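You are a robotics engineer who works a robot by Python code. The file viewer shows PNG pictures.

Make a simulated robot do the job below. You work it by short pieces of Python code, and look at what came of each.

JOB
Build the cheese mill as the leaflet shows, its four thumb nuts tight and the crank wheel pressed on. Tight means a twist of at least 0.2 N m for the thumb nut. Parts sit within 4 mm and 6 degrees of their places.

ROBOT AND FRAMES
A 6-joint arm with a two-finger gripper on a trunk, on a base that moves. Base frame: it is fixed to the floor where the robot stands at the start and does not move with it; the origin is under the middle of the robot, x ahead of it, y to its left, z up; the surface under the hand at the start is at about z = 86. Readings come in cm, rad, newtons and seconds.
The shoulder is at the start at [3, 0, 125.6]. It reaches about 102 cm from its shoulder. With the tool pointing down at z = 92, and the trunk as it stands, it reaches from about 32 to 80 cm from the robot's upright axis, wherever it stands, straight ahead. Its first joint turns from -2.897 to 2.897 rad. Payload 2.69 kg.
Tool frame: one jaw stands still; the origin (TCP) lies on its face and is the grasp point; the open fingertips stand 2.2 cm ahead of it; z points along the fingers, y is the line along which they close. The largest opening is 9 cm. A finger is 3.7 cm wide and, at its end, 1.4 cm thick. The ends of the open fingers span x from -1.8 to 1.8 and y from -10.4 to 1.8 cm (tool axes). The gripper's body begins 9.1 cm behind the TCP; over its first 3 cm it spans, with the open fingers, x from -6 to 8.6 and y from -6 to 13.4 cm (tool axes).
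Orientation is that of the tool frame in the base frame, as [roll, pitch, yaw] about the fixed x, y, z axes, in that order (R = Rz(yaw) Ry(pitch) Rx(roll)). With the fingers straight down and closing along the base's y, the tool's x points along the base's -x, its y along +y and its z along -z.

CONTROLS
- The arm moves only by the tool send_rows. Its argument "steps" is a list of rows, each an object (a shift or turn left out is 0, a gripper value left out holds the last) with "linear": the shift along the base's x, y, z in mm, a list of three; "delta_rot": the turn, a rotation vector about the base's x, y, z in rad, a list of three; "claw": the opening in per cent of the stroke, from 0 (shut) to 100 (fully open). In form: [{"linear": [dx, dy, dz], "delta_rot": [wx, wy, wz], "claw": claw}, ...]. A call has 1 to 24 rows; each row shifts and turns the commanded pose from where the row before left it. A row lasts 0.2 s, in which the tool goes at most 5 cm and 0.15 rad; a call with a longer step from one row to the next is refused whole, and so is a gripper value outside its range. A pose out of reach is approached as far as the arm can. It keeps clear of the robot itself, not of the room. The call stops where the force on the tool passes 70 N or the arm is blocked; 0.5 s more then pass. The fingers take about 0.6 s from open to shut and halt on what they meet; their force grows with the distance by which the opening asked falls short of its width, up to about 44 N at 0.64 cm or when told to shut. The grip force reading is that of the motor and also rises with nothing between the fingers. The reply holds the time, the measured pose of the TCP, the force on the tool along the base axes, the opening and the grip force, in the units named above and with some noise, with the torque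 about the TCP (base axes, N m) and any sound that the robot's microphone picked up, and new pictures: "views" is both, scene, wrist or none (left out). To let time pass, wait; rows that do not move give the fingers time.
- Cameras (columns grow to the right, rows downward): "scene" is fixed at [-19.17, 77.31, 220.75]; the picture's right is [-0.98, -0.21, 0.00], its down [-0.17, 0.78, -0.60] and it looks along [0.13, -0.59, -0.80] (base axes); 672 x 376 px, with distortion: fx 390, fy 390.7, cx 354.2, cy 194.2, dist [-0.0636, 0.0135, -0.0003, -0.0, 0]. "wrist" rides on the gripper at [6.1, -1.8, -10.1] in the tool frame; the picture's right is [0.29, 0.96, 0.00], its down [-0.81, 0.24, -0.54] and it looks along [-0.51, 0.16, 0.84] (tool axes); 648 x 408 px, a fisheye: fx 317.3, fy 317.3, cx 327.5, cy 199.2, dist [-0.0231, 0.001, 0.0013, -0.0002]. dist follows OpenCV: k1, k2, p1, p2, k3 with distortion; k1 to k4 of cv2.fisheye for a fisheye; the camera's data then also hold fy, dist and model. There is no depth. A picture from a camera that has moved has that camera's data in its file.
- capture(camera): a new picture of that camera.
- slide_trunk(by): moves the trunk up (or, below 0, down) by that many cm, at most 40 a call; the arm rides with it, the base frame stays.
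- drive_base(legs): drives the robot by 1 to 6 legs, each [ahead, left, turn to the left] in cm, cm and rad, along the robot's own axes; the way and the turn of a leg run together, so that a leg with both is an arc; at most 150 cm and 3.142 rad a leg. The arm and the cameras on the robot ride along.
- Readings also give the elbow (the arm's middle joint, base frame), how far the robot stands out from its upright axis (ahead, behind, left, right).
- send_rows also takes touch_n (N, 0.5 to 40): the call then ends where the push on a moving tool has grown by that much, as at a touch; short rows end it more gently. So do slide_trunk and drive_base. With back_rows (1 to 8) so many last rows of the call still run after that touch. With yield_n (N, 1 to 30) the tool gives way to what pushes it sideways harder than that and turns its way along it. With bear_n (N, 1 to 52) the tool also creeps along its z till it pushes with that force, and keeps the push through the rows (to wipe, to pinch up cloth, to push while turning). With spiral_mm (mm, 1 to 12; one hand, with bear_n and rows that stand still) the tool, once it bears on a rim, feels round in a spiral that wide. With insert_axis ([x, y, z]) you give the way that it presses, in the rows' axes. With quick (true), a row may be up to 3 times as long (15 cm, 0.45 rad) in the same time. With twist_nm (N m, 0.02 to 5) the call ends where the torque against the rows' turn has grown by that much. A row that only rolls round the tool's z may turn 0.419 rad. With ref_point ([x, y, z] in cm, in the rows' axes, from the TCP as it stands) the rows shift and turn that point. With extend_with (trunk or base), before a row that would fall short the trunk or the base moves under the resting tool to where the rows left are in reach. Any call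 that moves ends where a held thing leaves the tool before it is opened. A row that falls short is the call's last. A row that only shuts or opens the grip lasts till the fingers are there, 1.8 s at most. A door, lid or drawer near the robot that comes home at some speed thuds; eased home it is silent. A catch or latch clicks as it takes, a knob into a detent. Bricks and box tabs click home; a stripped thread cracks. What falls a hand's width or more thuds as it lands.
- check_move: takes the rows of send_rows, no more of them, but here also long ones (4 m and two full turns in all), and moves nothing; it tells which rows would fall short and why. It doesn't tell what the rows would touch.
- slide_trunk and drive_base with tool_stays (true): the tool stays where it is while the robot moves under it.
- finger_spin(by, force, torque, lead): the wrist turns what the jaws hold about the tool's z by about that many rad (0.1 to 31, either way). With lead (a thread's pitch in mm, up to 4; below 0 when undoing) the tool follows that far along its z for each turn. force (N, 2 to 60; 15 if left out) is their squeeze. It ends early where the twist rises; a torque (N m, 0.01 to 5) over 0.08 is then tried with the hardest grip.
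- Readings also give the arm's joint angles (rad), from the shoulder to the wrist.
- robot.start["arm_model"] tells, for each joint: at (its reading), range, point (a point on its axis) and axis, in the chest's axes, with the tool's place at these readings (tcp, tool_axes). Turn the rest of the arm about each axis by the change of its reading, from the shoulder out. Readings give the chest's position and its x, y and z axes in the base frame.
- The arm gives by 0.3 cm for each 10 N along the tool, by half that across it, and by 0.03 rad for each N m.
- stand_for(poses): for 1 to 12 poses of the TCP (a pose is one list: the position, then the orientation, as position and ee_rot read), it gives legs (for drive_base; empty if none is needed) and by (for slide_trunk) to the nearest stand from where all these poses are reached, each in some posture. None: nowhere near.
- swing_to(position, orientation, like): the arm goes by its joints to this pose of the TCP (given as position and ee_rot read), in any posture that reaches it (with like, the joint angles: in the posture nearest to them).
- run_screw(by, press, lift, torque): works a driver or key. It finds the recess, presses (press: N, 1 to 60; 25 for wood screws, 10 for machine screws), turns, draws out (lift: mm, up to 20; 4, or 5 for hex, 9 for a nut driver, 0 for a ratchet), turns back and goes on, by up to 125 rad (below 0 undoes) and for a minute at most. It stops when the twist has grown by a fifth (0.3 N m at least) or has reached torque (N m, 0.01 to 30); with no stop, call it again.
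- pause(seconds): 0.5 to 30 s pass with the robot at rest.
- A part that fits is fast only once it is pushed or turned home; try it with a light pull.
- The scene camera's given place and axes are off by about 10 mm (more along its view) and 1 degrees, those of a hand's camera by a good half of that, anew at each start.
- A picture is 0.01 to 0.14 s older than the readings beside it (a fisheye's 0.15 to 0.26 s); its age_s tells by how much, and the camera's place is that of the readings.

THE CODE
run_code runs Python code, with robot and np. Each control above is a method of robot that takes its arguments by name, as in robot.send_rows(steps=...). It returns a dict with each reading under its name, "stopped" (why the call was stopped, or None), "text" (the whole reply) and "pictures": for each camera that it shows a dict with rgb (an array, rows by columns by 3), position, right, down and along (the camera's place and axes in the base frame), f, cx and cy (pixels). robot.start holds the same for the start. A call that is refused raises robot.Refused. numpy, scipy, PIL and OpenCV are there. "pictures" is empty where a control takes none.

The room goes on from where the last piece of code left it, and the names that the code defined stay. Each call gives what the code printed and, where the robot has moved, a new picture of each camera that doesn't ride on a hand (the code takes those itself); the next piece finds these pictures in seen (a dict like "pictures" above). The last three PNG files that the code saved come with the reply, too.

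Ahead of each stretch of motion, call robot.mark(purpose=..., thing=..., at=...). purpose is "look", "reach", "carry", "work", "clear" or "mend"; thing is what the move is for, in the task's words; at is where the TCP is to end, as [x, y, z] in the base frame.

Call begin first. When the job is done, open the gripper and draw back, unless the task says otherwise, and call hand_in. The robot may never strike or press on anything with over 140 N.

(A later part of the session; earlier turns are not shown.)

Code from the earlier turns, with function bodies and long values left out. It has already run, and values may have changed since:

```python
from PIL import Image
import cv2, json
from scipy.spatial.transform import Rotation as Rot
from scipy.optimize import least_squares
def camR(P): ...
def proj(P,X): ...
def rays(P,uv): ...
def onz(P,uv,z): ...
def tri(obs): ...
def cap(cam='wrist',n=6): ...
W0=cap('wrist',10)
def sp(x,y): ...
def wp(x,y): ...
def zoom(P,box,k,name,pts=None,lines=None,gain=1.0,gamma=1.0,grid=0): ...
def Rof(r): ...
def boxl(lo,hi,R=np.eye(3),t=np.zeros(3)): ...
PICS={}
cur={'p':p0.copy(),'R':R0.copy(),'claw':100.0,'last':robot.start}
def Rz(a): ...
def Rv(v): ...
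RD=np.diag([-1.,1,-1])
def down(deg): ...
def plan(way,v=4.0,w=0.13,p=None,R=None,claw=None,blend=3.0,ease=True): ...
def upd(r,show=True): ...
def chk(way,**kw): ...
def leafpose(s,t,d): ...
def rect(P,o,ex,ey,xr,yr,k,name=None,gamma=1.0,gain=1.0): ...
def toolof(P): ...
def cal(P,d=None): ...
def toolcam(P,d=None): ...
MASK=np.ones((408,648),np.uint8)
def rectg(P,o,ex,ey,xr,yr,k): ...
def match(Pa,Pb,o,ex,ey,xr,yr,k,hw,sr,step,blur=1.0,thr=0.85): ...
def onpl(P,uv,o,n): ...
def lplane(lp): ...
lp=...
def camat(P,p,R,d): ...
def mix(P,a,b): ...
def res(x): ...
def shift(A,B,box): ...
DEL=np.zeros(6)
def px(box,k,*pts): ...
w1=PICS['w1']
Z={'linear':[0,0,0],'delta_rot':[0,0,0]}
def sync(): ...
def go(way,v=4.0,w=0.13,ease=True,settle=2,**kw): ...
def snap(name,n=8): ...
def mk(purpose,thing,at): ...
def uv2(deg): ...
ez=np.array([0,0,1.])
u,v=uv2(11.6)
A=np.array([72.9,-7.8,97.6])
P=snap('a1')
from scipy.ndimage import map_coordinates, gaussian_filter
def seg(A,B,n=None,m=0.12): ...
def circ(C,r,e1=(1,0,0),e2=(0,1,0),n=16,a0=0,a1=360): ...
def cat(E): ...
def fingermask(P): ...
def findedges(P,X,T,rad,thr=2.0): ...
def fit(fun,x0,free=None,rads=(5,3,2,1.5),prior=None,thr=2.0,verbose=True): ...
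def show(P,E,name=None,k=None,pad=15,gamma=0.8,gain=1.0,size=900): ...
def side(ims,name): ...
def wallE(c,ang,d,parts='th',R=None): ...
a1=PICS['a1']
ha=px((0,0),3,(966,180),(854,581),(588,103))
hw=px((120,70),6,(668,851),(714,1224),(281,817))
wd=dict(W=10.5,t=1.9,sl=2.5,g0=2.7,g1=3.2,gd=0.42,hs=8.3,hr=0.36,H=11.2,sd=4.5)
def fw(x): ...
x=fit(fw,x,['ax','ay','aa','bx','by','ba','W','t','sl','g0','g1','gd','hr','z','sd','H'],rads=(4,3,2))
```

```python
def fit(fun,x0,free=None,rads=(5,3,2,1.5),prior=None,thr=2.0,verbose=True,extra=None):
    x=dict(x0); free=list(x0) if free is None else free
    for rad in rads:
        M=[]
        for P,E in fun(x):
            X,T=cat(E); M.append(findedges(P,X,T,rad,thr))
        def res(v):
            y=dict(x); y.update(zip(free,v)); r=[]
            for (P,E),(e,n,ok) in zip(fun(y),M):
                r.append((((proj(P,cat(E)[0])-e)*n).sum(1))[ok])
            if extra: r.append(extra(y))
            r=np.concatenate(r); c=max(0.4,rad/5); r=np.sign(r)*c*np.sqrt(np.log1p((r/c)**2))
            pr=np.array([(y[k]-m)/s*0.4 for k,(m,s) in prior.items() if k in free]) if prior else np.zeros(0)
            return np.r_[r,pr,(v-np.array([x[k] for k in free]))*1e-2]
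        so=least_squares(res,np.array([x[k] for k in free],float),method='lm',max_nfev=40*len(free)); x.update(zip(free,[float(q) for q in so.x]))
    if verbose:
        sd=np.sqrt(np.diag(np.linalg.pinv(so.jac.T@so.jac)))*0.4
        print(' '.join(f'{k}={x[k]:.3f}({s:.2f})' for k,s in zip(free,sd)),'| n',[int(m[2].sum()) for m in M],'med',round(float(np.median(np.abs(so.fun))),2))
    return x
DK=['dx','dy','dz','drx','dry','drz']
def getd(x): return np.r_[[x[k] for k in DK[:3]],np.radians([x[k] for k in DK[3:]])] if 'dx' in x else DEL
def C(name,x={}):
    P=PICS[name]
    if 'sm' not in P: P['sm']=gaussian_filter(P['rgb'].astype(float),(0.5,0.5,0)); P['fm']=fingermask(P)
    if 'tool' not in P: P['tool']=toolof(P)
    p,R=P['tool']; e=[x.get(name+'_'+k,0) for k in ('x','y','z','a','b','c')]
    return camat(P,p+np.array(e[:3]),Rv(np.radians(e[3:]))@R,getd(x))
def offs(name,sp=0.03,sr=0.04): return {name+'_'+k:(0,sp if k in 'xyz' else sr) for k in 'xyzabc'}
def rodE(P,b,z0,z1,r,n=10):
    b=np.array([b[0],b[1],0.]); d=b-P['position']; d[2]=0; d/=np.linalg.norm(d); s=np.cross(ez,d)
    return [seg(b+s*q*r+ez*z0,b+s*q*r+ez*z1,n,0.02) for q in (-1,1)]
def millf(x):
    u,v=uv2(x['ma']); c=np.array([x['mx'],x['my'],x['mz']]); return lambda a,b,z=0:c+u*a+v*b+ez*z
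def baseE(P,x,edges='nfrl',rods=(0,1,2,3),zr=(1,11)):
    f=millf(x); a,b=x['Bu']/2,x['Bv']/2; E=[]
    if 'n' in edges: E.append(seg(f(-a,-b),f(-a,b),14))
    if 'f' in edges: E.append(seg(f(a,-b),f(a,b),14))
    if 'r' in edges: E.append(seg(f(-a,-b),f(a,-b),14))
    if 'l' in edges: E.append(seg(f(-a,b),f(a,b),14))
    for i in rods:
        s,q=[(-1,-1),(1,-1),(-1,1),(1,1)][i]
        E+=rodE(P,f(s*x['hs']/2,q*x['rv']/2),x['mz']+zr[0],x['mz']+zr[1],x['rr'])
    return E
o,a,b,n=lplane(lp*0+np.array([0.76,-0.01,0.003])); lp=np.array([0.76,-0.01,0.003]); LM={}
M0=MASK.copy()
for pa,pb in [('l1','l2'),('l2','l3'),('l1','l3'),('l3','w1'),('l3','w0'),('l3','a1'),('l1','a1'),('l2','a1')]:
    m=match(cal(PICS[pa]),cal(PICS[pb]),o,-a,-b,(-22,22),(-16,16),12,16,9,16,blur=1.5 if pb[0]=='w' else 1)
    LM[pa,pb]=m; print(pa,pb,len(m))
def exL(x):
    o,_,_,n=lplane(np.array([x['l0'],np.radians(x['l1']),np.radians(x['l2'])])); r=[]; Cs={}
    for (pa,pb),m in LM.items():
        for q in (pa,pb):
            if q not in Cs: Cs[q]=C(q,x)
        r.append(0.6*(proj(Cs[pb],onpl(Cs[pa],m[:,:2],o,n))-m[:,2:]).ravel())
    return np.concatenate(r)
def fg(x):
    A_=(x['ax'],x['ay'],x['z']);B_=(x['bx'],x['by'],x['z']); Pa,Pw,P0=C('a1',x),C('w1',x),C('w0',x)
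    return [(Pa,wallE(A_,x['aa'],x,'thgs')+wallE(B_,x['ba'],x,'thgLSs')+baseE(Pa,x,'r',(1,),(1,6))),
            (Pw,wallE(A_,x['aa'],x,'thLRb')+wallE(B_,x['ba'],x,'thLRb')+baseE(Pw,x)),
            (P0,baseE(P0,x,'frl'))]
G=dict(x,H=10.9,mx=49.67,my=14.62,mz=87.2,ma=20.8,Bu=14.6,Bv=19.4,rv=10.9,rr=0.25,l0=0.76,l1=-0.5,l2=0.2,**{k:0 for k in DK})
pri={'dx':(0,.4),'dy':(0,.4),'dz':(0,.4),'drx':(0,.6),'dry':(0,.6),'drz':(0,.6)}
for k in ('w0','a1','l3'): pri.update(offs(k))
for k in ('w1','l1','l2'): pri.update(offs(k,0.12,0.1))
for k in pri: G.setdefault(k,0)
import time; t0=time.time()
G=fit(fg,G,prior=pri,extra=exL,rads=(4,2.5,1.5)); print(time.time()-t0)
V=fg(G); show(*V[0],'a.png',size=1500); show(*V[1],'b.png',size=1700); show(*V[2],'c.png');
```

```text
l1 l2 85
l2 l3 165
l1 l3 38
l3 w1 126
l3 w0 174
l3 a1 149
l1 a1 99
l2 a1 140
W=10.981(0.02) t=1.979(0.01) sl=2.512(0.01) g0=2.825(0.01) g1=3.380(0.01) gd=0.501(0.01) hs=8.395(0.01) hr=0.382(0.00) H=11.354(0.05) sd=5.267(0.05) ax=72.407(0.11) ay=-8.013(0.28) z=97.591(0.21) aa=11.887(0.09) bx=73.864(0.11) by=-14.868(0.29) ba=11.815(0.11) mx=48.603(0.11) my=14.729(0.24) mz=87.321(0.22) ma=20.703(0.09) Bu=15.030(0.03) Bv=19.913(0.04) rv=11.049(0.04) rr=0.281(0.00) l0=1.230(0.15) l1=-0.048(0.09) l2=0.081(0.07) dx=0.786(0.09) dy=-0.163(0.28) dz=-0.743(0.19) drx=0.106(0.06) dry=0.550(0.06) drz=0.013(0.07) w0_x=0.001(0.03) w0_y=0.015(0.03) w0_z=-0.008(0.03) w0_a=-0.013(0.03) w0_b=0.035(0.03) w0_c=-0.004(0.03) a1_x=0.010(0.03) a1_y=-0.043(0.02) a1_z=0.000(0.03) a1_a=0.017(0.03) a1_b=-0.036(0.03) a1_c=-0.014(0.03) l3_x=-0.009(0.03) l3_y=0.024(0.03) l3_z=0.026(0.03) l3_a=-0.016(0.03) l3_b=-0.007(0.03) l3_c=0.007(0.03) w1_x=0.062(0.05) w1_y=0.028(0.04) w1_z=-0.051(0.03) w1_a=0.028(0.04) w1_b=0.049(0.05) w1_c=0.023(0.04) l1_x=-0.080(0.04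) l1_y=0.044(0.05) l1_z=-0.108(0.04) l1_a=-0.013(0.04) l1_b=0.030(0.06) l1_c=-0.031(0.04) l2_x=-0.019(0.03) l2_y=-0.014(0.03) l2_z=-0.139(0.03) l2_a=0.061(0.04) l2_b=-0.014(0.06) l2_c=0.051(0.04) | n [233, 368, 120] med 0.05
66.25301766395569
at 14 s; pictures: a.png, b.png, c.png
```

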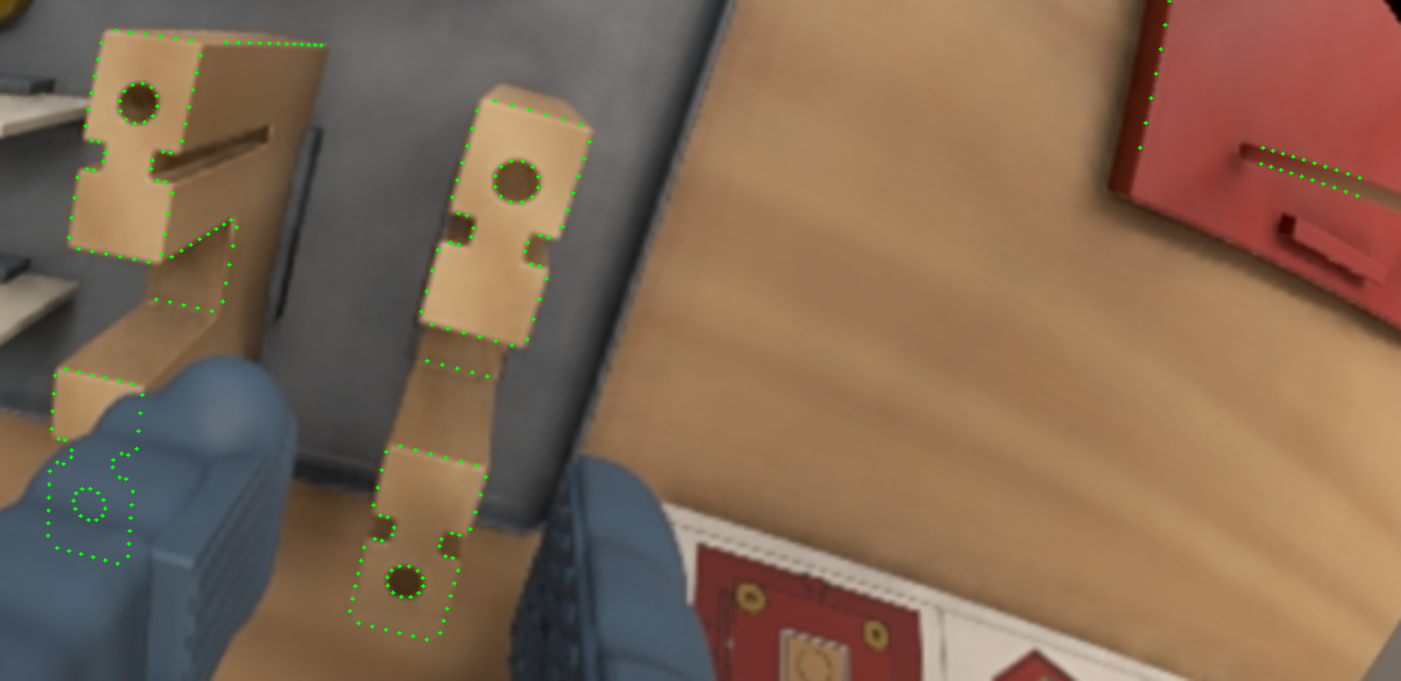

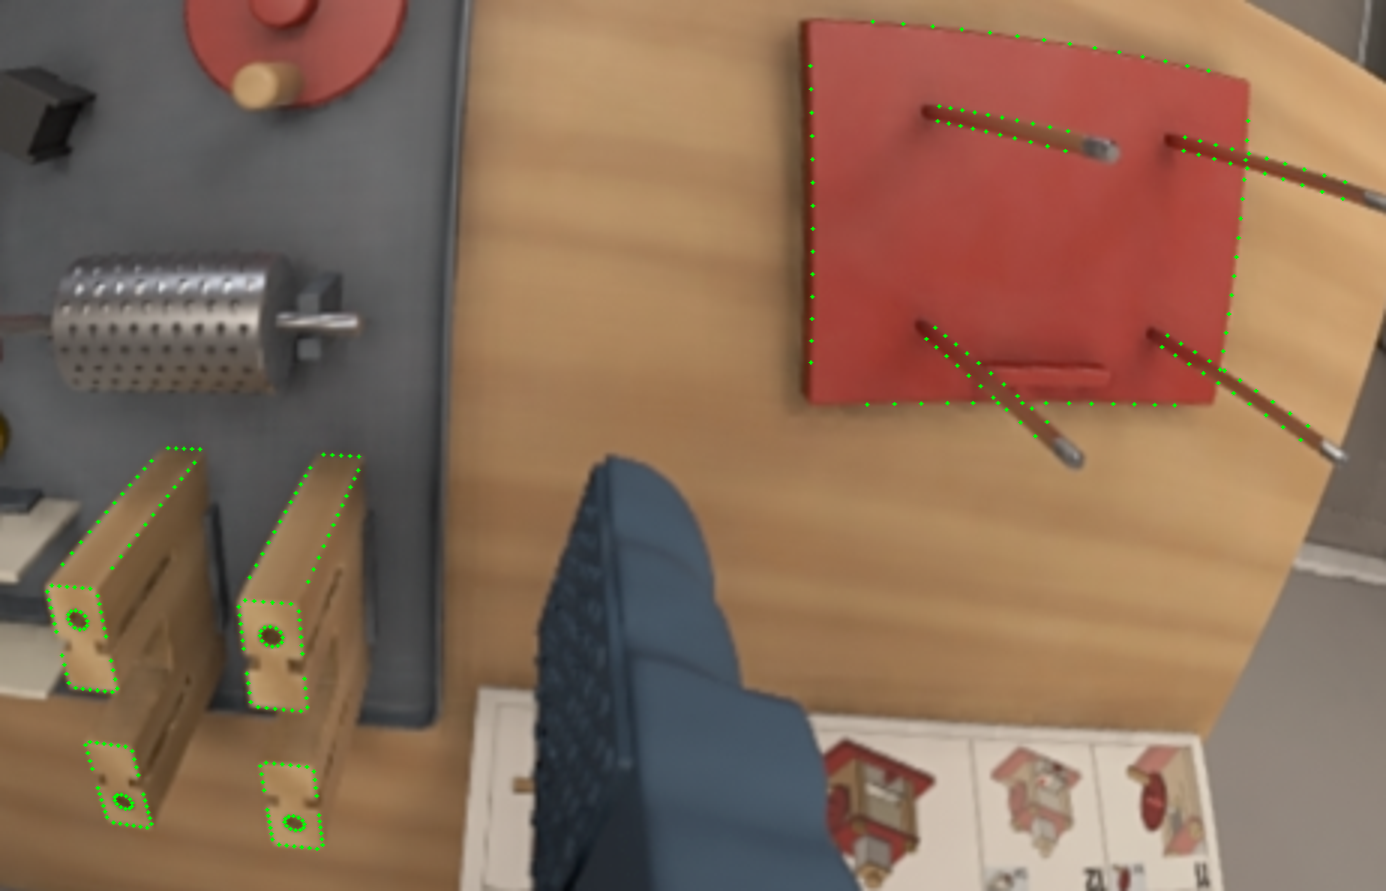

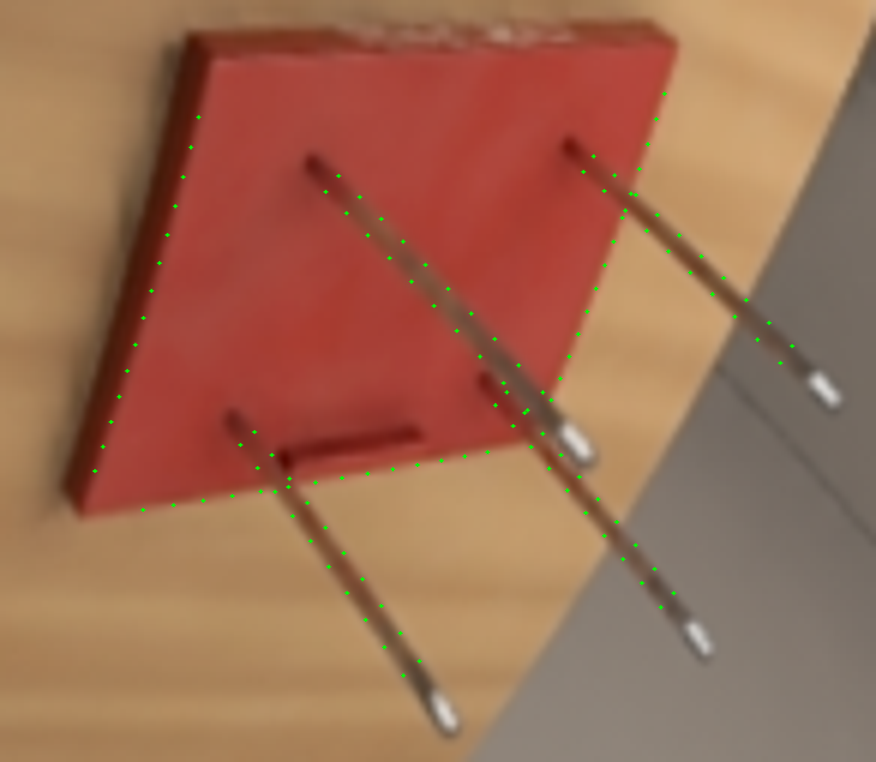

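```python
DEL=getd(G)
Tc=toolcam(a1)
a=zoom(Tc,(290,130,470,408),5,None,gamma=0.55)
L=[]
for z in (2.2,1,0,-1,-2,-3,-4,-5): L.append((np.array([[-1.85,0,z],[1.85,0,z],[1.85,1.8,z]]),(0,255,0)))
for x_ in (-1.85,0,1.85): L.append((np.array([[x_,0,2.2],[x_,0,-6]]),(255,0,0)))
b=zoom(Tc,(290,130,470,408),5,None,lines=L,gamma=0.55)
side([a,b],'a.png')
rect(Tc,(0,0,0),(1,0,0),(0,0,-1),(-3,3),(-3,7),100,'b.png',gamma=0.5);
```

```text
at 14 s; pictures: a.png, b.png
```

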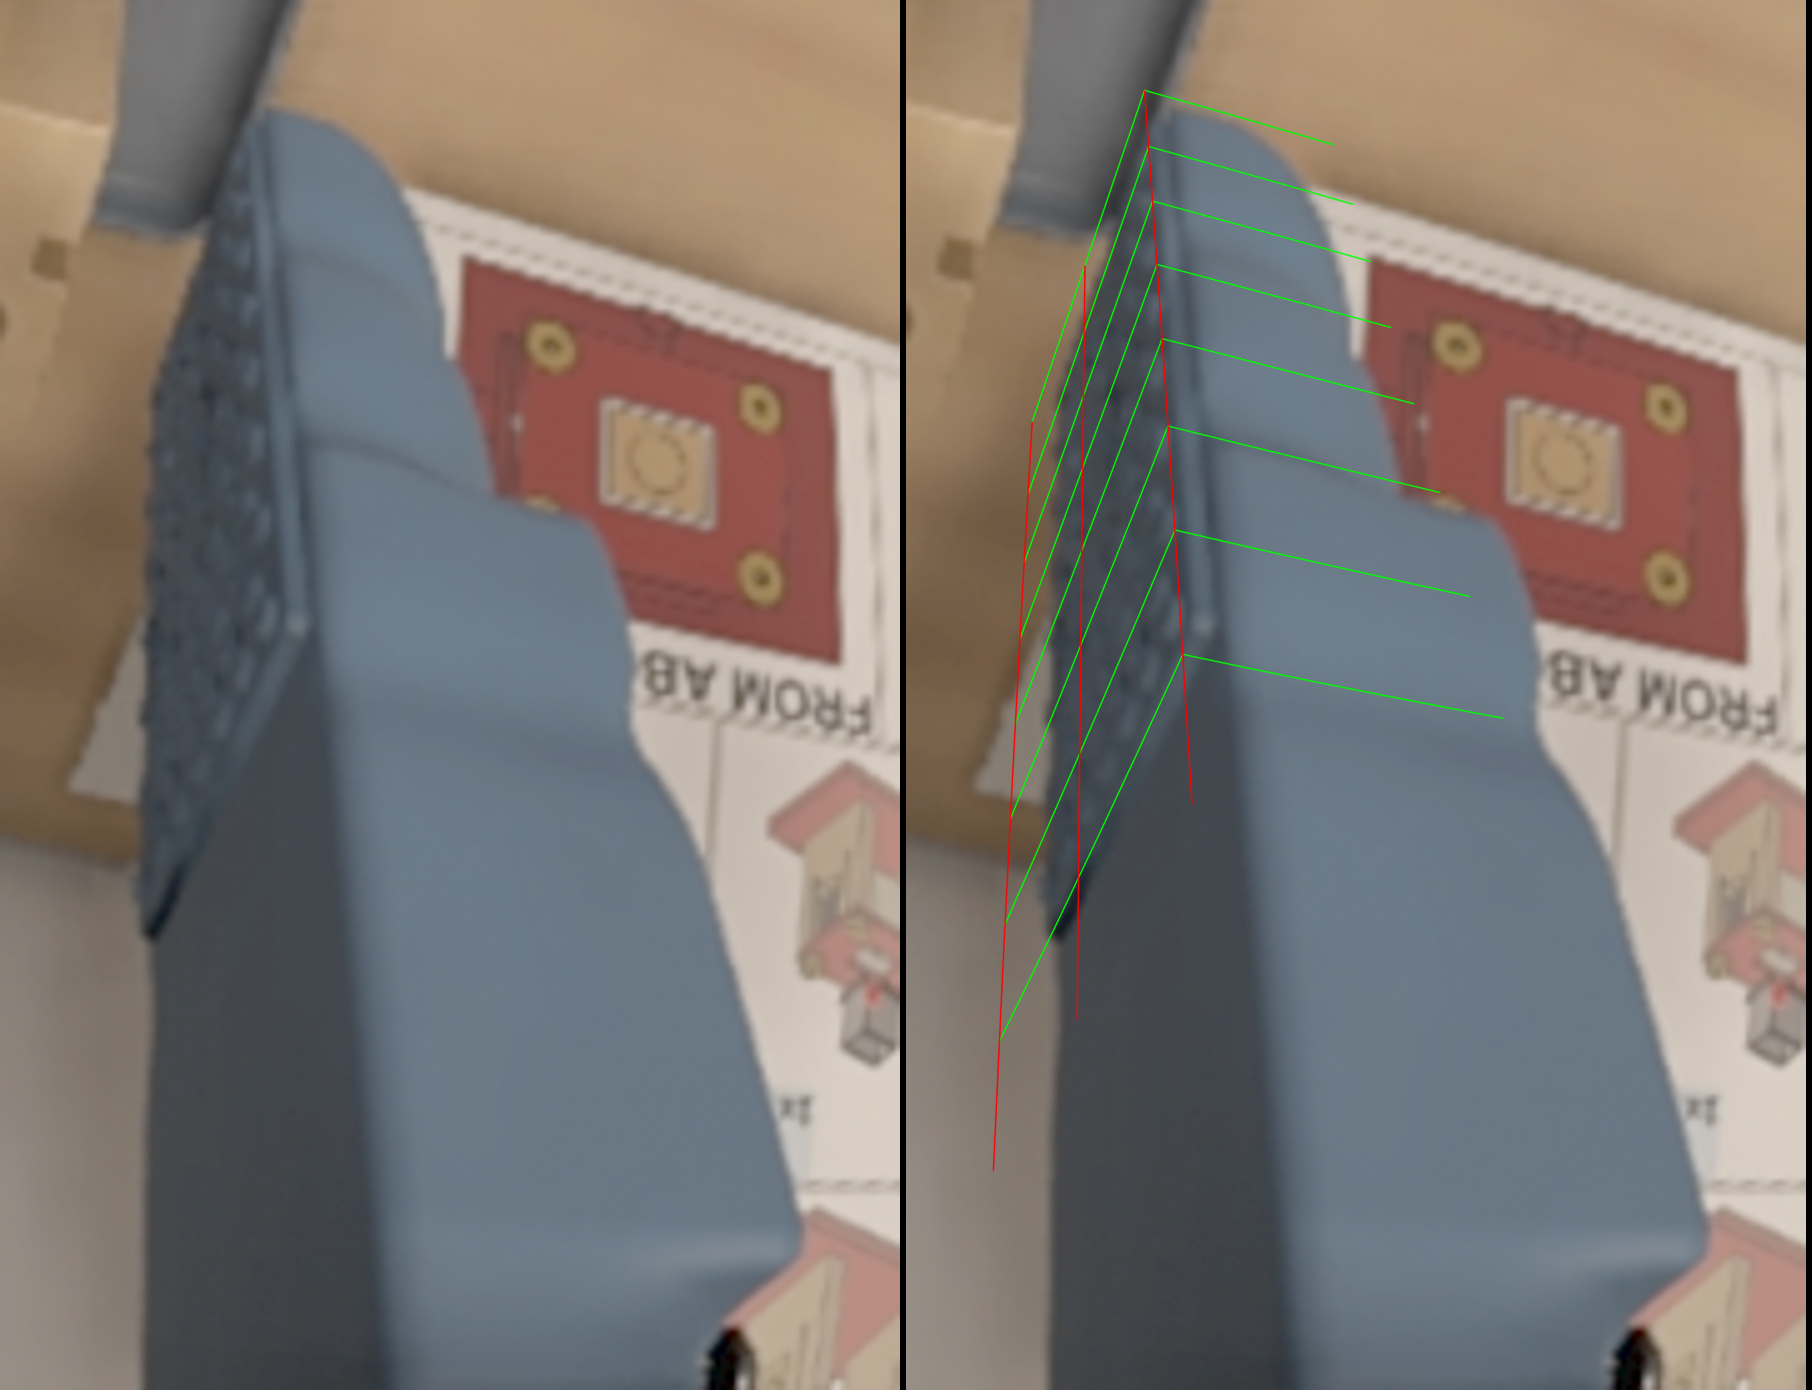

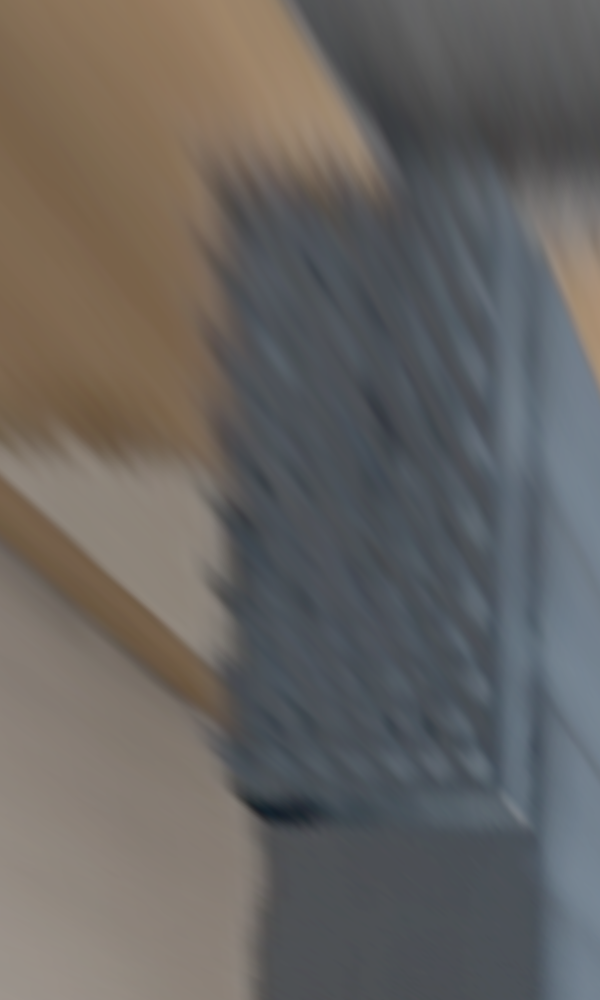

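```python
DEL[0]=0.7; DEL[1]=-0.33
def prof(P,xp=1.7):
    a=rect(toolcam(P),(xp,0,0),(0,1,0),(0,0,1),(-12,5),(-11,4),50,None,gamma=0.6).copy()
    for y in range(-12,6): cv2.line(a,((y+12)*50,0),((y+12)*50,750),(255,255,0) if y else (255,0,0),1); cv2.putText(a,str(y),((y+12)*50+2,12),0,0.45,(255,255,255),1)
    for z in range(-11,5): cv2.line(a,(0,(z+11)*50),(850,(z+11)*50),(255,255,0) if z else (255,0,0),1); cv2.putText(a,str(z),(2,(z+11)*50-2),0,0.45,(255,255,255),1)
    return a
side([prof(a1),prof(W0)],'a.png')
```

```text
at 14 s; pictures: a.png
```

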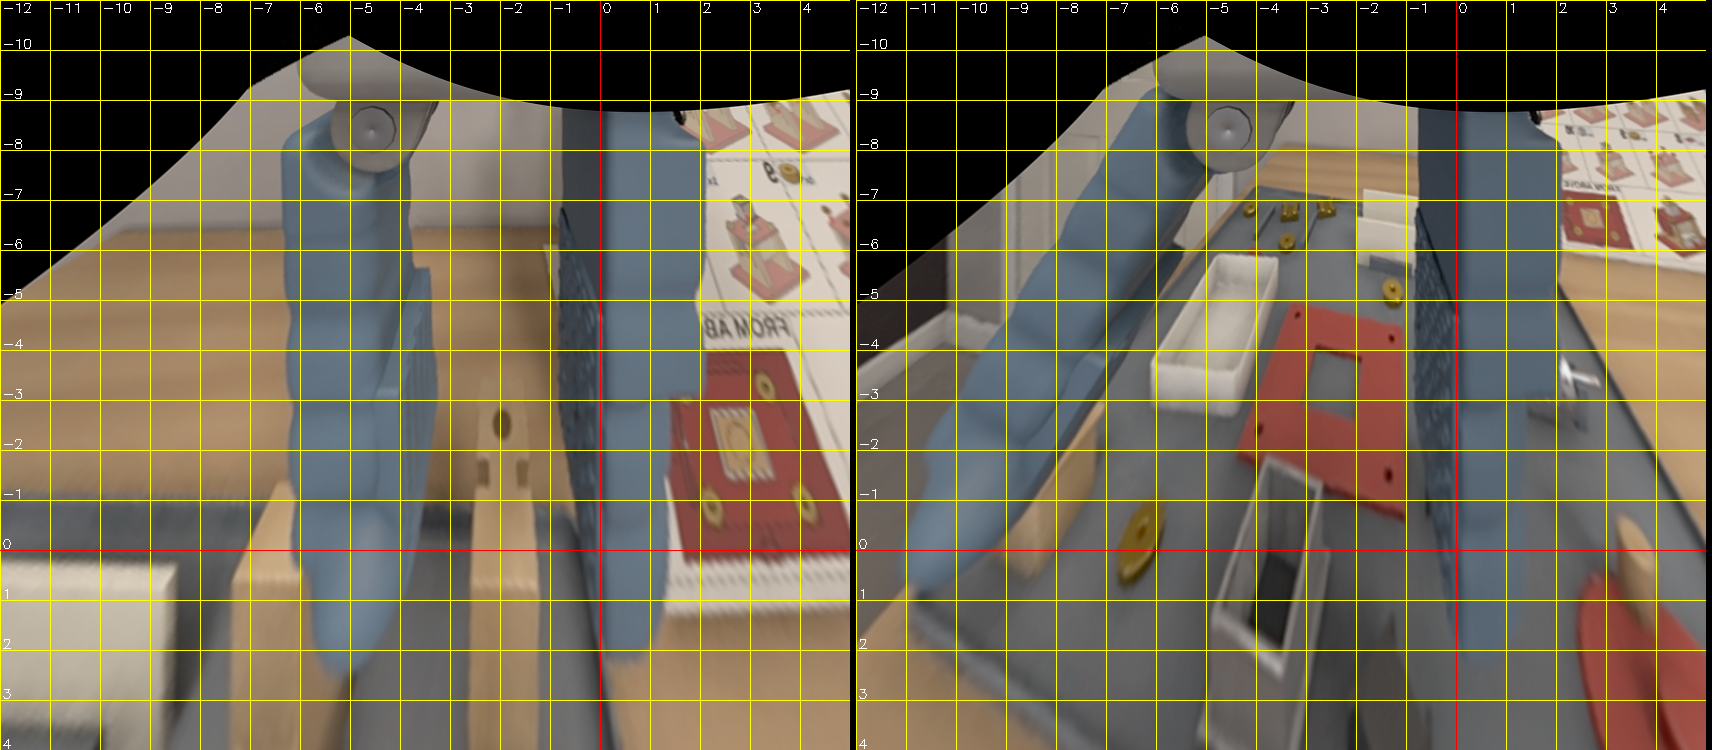

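```python
wd={k:G[k] for k in wd}; wd['hs']=8.4
def fw(x):
    P=C('a1'); return [(P,wallE((x['ax'],x['ay'],x['z']),x['aa'],x,'thgs')+wallE((x['bx'],x['by'],x['z']),x['ba'],x,'thgLSs'))]
xw=fit(fw,{k:G[k] for k in list(wd)+['ax','ay','aa','bx','by','ba','z']},['ax','ay','aa','bx','by','ba','z'],rads=(6,3,2))
A=np.array([xw['ax'],xw['ay'],xw['z']]); u,v=uv2(11.85)
tg=A+v*1.32-ez*5.5
mk('reach','side wall',tg)
go([(A+v*1.35+ez*3,down(11.85),38),(tg,None,38)],v=3)
P=snap('a2'); zoom(P,(0,0,648,408),2,'a.png',gamma=0.8);
```

```text
ax=72.515(0.01) ay=-8.115(0.00) aa=11.936(0.06) bx=73.976(0.01) by=-14.984(0.01) ba=11.774(0.14) z=97.577(0.02) | n [210] med 0.13
t 15.1 p [72.28, -6.86, 92.2] rot [3.141, -0.005, -2.936] F [-0.5, -0.8, -0.1] T [0.0, 0.01, -0.02] w 3.36 ff 0.1 stop None
    mean force: [-0.03, 0.34, -0.66] | joints allow a turn about the tool's z of: [3.316, -2.618]
    tool [72.302 -6.726 92.269] err [0.06 0.1  0.19] [0.09 0.26 0.04] q [0.098, 1.154, 0.0, 1.148, 0.0, 0.841, -0.304]
at 15 s; pictures: scene, a.png
```

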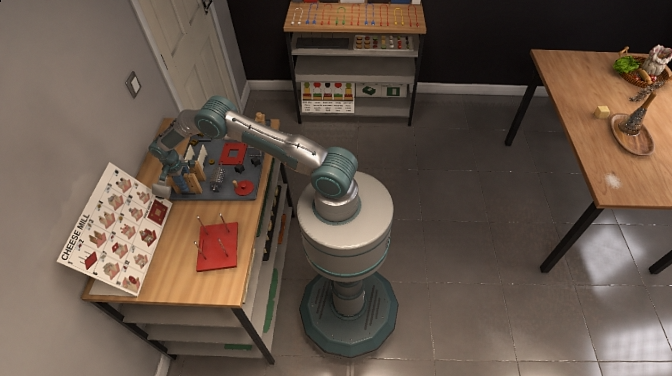

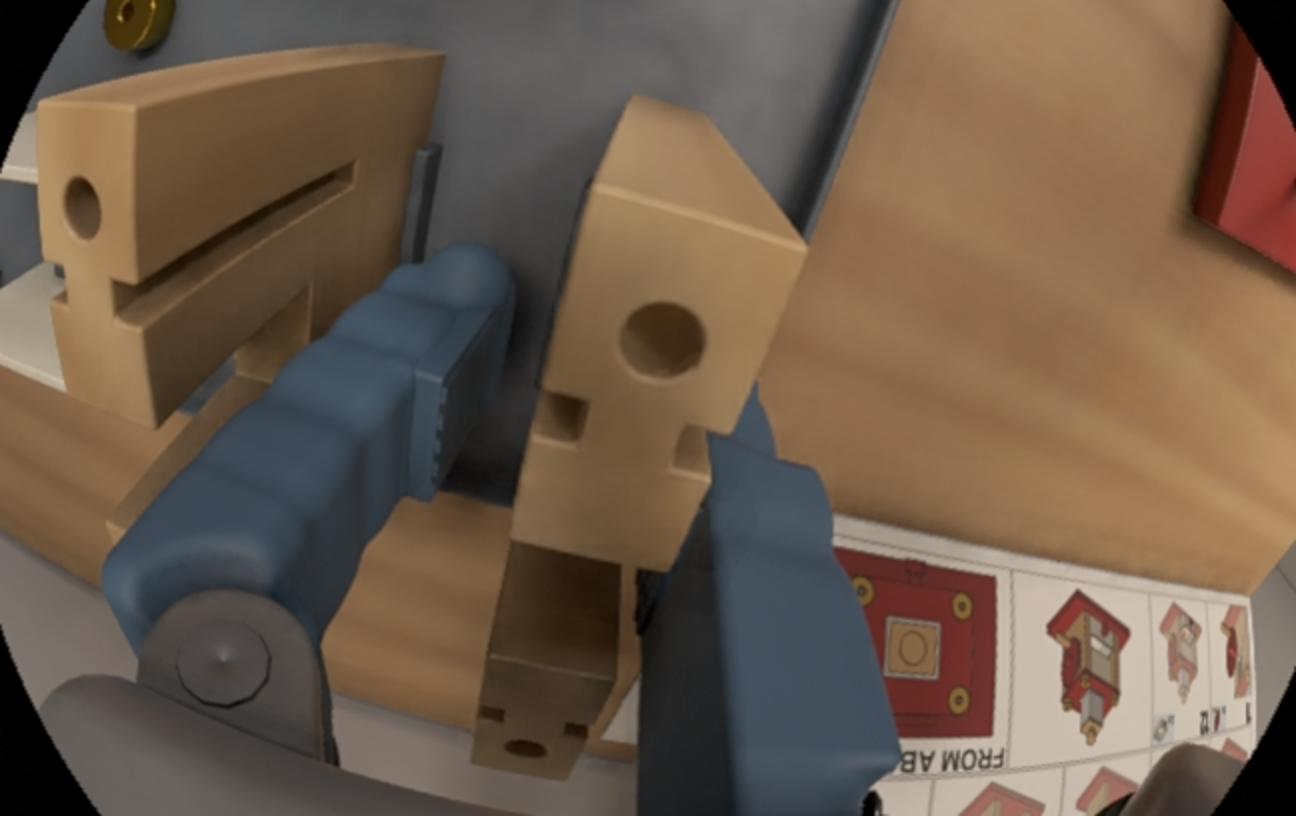

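```python
def fw2(x):
    P=C('a2'); return [(P,wallE((x['ax'],x['ay'],x['z']),x['aa'],x,'thgLRb')+wallE((x['bx'],x['by'],x['z']),x['ba'],x,'LS'))]
x2=fit(fw2,xw,['ax','ay','aa','z'],rads=(10,6,3,2))
x2=fit(fw2,x2,['ax','ay','aa','z','W','t','sl','g0','g1','gd','hr','H','sd','bx','by'],rads=(3,2))
show(*fw2(x2)[0],'a.png',size=1400)
print(cur['R'].T@(np.array([x2['ax'],x2['ay'],x2['z']])-cur['p']), cur['rp']-cur['p'], PICS['a1']['tp']-toolof(PICS['a1'])[0])
```

```text
ax=72.523(0.00) ay=-8.040(0.00) aa=11.958(0.03) z=97.815(0.01) | n [150] med 0.36
ax=72.476(0.01) ay=-8.061(0.00) aa=11.958(0.03) z=97.881(0.01) W=10.906(0.01) t=1.942(0.00) sl=2.543(0.01) g0=2.835(0.01) g1=3.382(0.01) gd=0.483(0.01) hr=0.390(0.00) H=10.994(0.15) sd=5.202(0.04) bx=74.009(0.01) by=-14.920(0.02) | n [162] med 0.17
[ 0.129 -1.328 -5.614] [-0.022 -0.134 -0.069] [ 0.029 -0.018  0.141]
at 15 s; pictures: a.png
```

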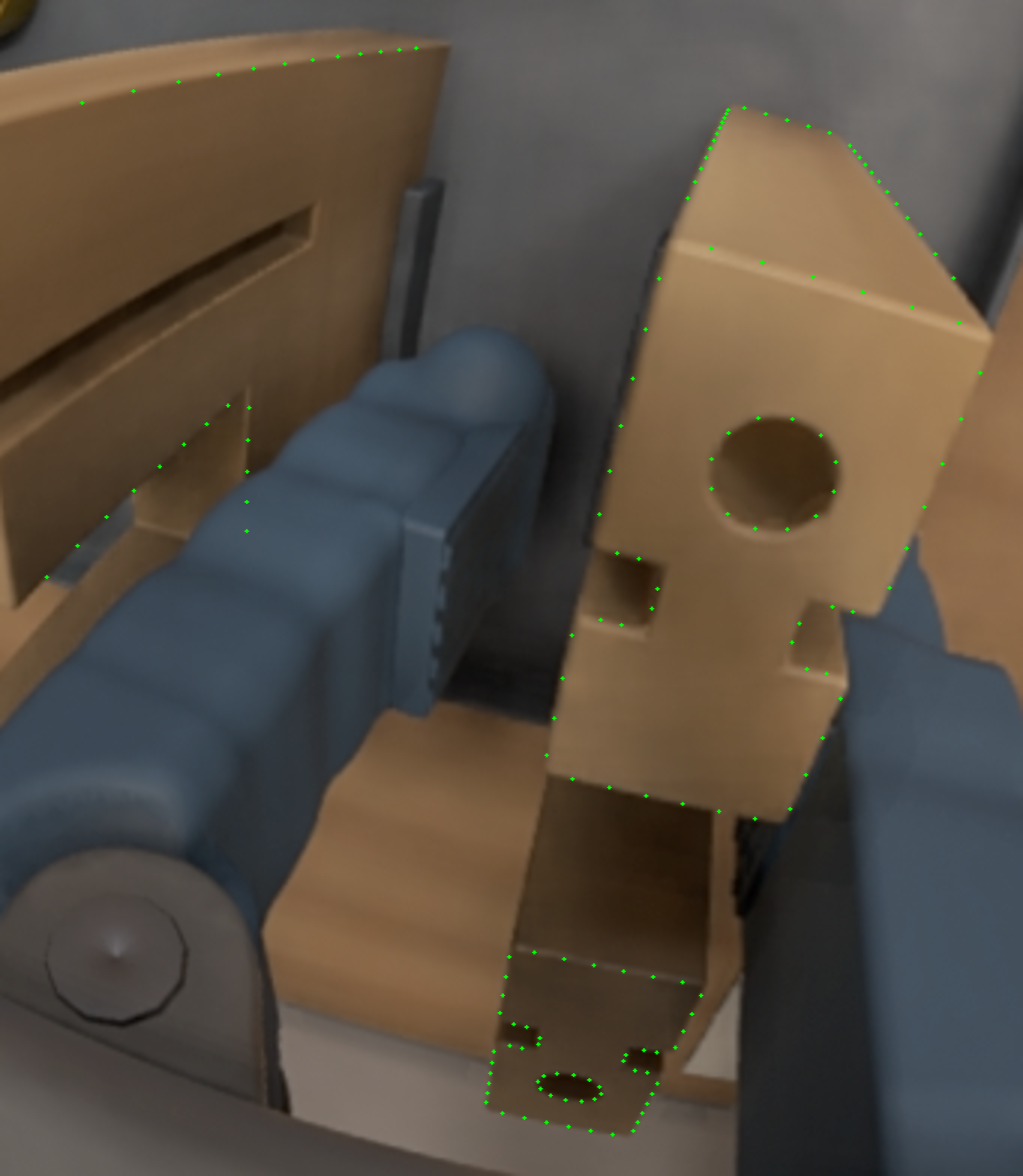

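```python
def rows(steps,**kw):
    r=robot.send_rows(steps=steps,**kw); upd(r); cur['rp']=cur['p'].copy(); cur['rR']=cur['R'].copy(); sync()
    for s in steps:
        if 'claw' in s: cur['claw']=s['claw']
    print('    tool',cur['p']); return r
def row(d=(0,0,0),w=(0,0,0),claw=None):
    r={'linear':[float(x)*10 for x in d],'delta_rot':[float(x) for x in w]}
    if claw is not None: r['claw']=float(claw)
    return r
rows([row(-v*0.32,claw=28),row(claw=0),row(),row()])
P=snap('a3'); zoom(P,(0,0,648,408),2,'a.png',gamma=0.8);
HX=['hx','hy','hz','ha','hb','hc']
def heldT(x):
    "held frame in tool coords: axes u=-x, v=y, w=-z"
    return np.array([x['hx'],x['hy'],x['hz']]), Rv(np.radians([x['ha'],x['hb'],x['hc']]))@RD
def TC(name):
    C(name); return toolcam(PICS[name])
wd.update({k:x2[k] for k in ('W','t','sl','g0','g1','gd','hr','sd')}); wd['H']=11.3
def fh(x,name):
    c,R=heldT(x); return [(TC(name),wallE(c,0,x,'thgLRb',R=R))]
h=fit(lambda x:fh(x,'a3'),dict(wd,hx=0.13,hy=-1.0,hz=-5.6,ha=0,hb=0,hc=0),HX,rads=(10,6,3,2))
show(*fh(h,'a3')[0],'b.png',size=900); Image.fromarray(prof(P)).save('c.png')
```

```text
t 16.6 p [72.41, -7.09, 91.98] rot [3.141, -0.005, -2.936] F [0.5, -0.6, 0.0] T [-0.02, 0.01, -0.02] w 1.91 ff 44.0 stop None
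    mean force: [-0.12, -0.1, 0.25] | joints allow a turn about the tool's z of: [3.316, -2.618]
    tool [72.256 -7.011 92.027]
hx=0.075(0.00) hy=-1.072(0.00) hz=-5.681(0.00) ha=0.033(0.05) hb=-0.282(0.03) hc=0.088(0.03) | n [139] med 0.18
at 17 s; pictures: scene, a.png, b.png, c.png
```

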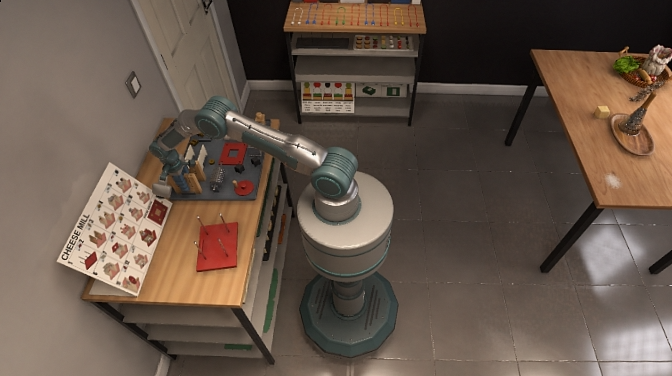

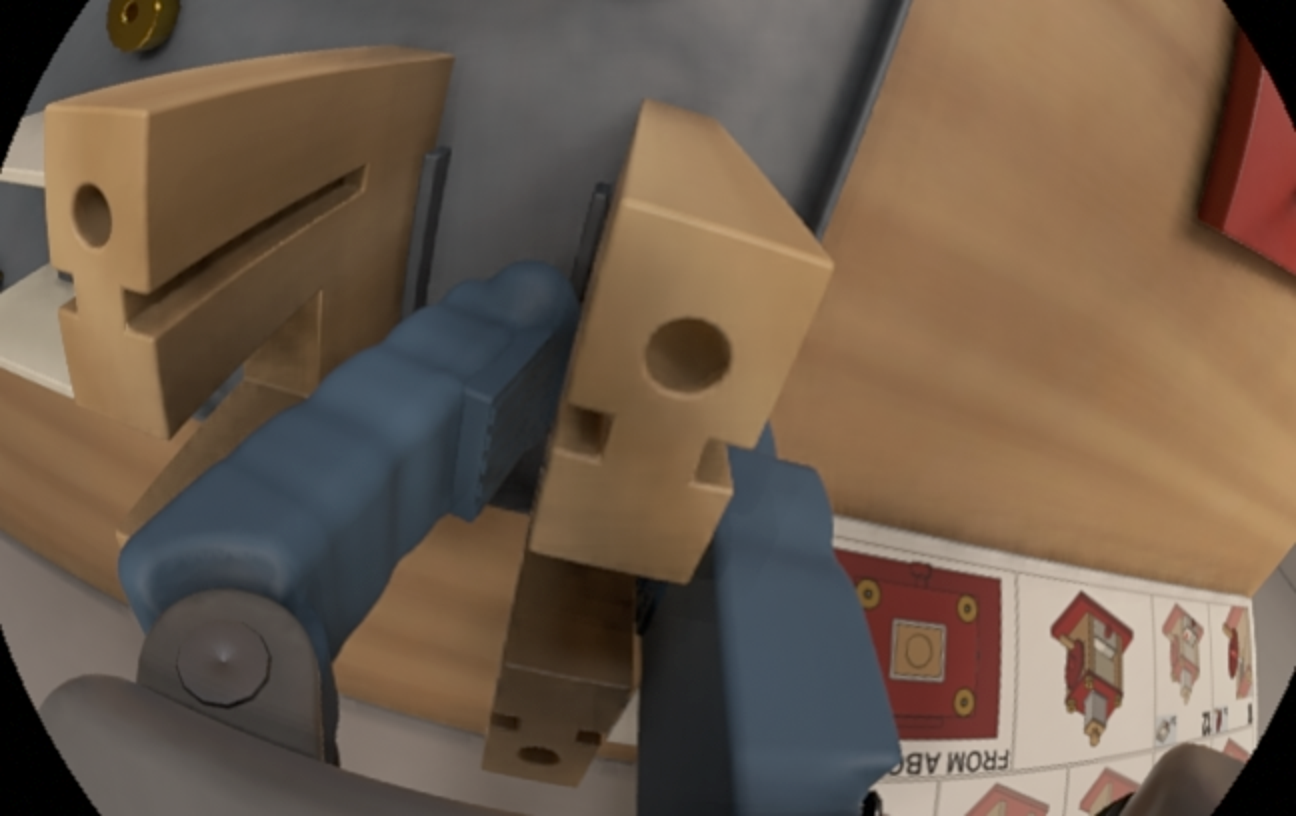

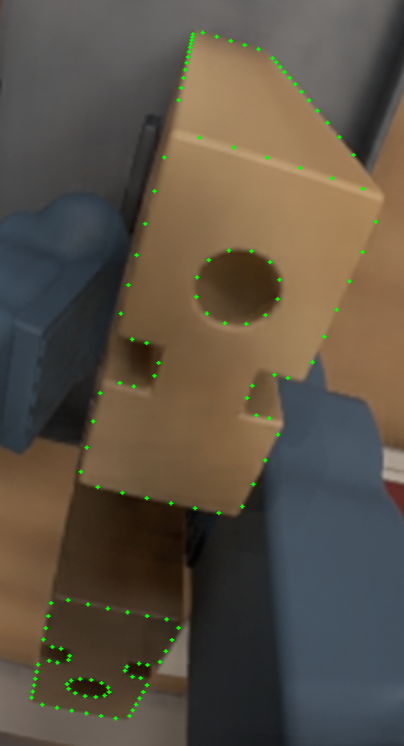

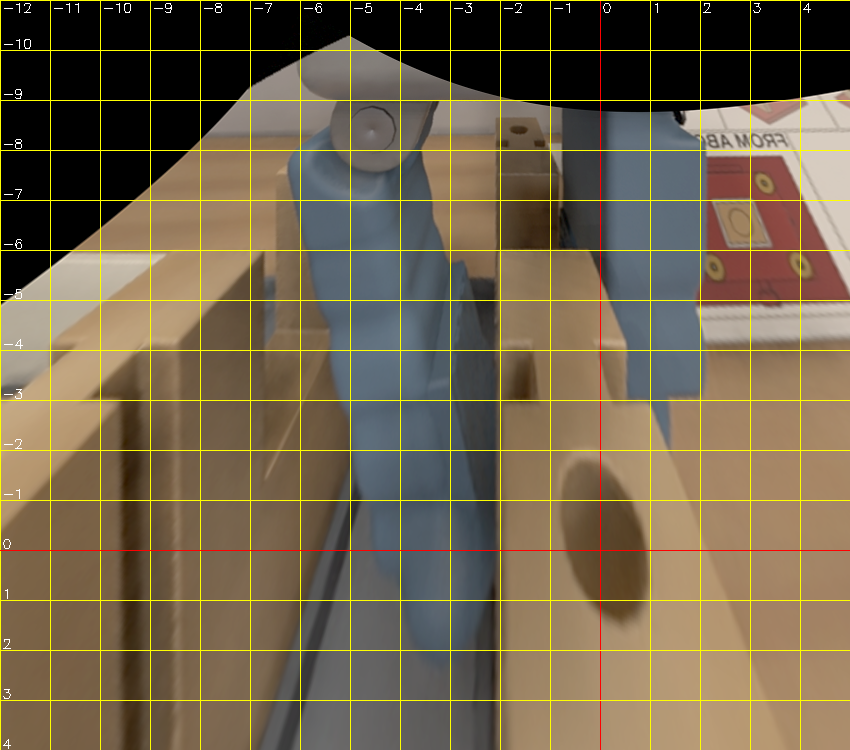

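```python
DEL[1]=-0.25; h['hy']+=0.08
def sync():
    P=robot.capture(camera='wrist')['pictures']['wrist']; p,R=toolof(P); r=cur['last']
    cur['p']=(p+np.array(r['position']))/2; cur['R']=Rot.from_matrix([R,Rof(r)]).mean().as_matrix()
for P in PICS.values():
    p,R=toolof(P); P['tool']=((p+P['tp'])/2,Rot.from_matrix([R,P['tR']]).mean().as_matrix())
def snap(name,n=8):
    P=cap('wrist',n); P['tp']=np.array(cur['last']['position']); P['tR']=Rof(cur['last']); P['gw']=cur['last']['grip_width']
    p,R=toolof(P); P['tool']=((p+P['tp'])/2,Rot.from_matrix([R,P['tR']]).mean().as_matrix()); PICS[name]=P; return P
sync()
M=dict(mx=48.69,my=14.64,mz=87.32,ma=20.7,Bu=15.0,Bv=20.0,rv=11.0,rr=0.29,hs=8.4)
def toolfor(h,c,ang):
    "tool pose that puts the held frame at c, yaw ang"
    t,R=heldT(h); Rt=Rz(np.radians(ang))@R.T; return np.array(c)-Rt@t,Rt
f=millf(M)
pt,Rt=toolfor(h,f(0,5.5,11.3+14.7),M['ma'])
mk('carry','side wall',toolfor(h,f(0,5.5,11.3),M['ma'])[0])
p=cur['p']
go([(p+ez*4,None),(p+np.array([-4,3,14.5]),None),(pt+np.array([3,-5,1.5]),Rt),(pt,Rt)],v=3.5)
P=snap('a4'); zoom(P,(0,0,648,408),2,'a.png',gamma=0.8);
```

```text
t 21.1 p [46.26, 20.92, 107.61] rot [3.139, 0.001, -2.78] F [0.0, 0.1, -1.9] T [0.04, 0.01, -0.01] w 1.91 ff 44.0 stop None
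    mean force: [-0.02, 0.06, -1.61] | joints allow a turn about the tool's z of: [2.793, -2.967]
    tool [ 46.214  20.914 107.582] err [-0.22  0.18 -0.06] [ 0.21 -0.2  -0.04] q [-0.452, 0.487, 0.0, 2.03, 0.002, 0.621, 0.087]
at 21 s; pictures: scene, a.png
```

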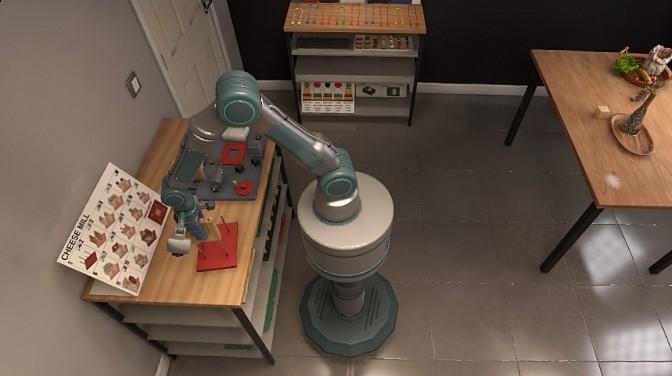

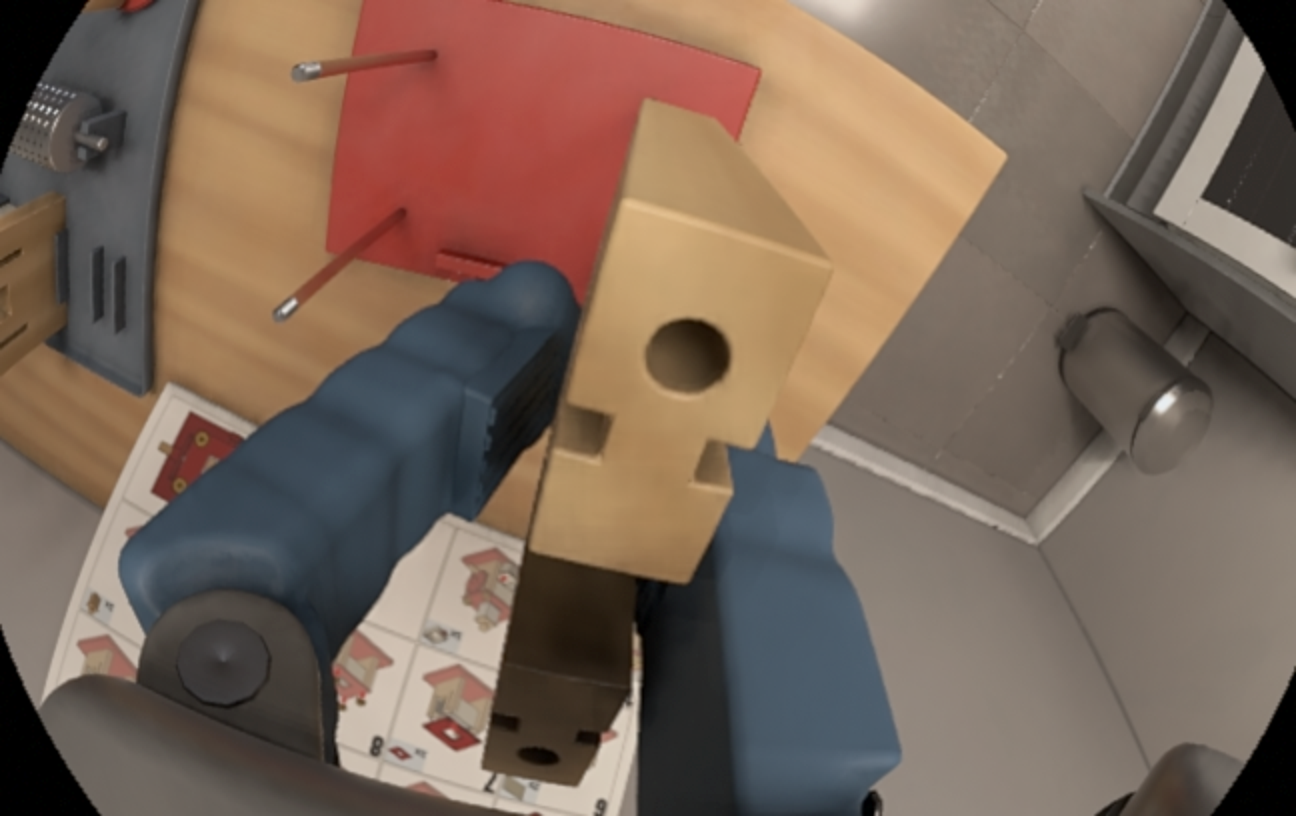

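```python
def pose(name,x={}):
    p,R=PICS[name]['tool']; e=[x.get(name+'_'+k,0) for k in ('x','y','z','a','b','c')]
    return p+np.array(e[:3]),Rv(np.radians(e[3:]))@R
def locate(name,Efun,M,sp=0.3,sr=0.12,rads=(5,3,2,1.5),out='a.png',free=(),**kw):
    pri=offs(name,sp,sr); pri[name+'_c']=(0,0.4)
    def fn(x): P=C(name,x); return [(P,Efun(P,x))]
    x=fit(fn,dict(M,**{k:0 for k in pri}),list(pri)+list(free),prior=pri,rads=rads,**kw)
    if out: show(*fn(x)[0],out,size=1300)
    return x
def inmill(M,X): 
    u,v=uv2(M['ma']); return (np.array(X)-[M['mx'],M['my'],M['mz']])@np.array([u,v,ez]).T
def heldin(M,h,p,R,pts):
    t,Rh=heldT(h); X=p+(R@(t[:,None]+Rh@np.array(pts,float).T)).T
    return inmill(M,X), np.degrees(Rot.from_matrix(Rz(-np.radians(M['ma']))@R@Rh).as_rotvec())
def eb(P,x):
    f=millf(x); a,b=7.5,10
    return baseE(P,x,'',(0,1),(1,11.3))+[seg(f(-a,-1),f(-a,b),14,0.05),seg(f(-a,b),f(-4,b),5),seg(f(a,-b),f(a,-1),10),seg(f(-6,-b),f(a,-b),14)]
xl=locate('a4',eb,M)
h=fit(lambda x:fh(x,'a4'),h,HX,rads=(3,2))
print(heldin(M,h,*pose('a4',xl),[(-4.2,0,-11.3),(4.2,0,-11.3)]))
print(heldin(M,h,*pose('a4'),[(-4.2,0,-11.3),(4.2,0,-11.3)]))
xl2=locate('a4',eb,M,free=('hs','rv','Bu','Bv'),out=None)
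```

```text
a4_x=0.002(0.03) a4_y=0.176(0.03) a4_z=-0.296(0.04) a4_a=0.017(0.08) a4_b=-0.085(0.08) a4_c=-0.176(0.07) | n [80] med 0.11
hx=0.077(0.00) hy=-0.995(0.00) hz=-5.685(0.00) ha=0.046(0.05) hb=-0.224(0.03) hc=0.107(0.03) | n [138] med 0.2
(array([[-4.264,  5.935, 14.327],
       [ 4.136,  5.9  , 14.369]]), array([ 0.095, -0.287, -0.235]))
(array([[-4.333,  5.76 , 14.63 ],
       [ 4.066,  5.751, 14.659]]), array([ 0.11 , -0.201, -0.059]))
a4_x=0.043(0.04) a4_y=0.179(0.04) a4_z=-0.296(0.04) a4_a=0.006(0.10) a4_b=0.022(0.10) a4_c=-0.097(0.09) hs=8.345(0.03) rv=10.892(0.08) Bu=15.000(40.00) Bv=20.000(40.00) | n [82] med 0.09
at 21 s; pictures: a.png
```

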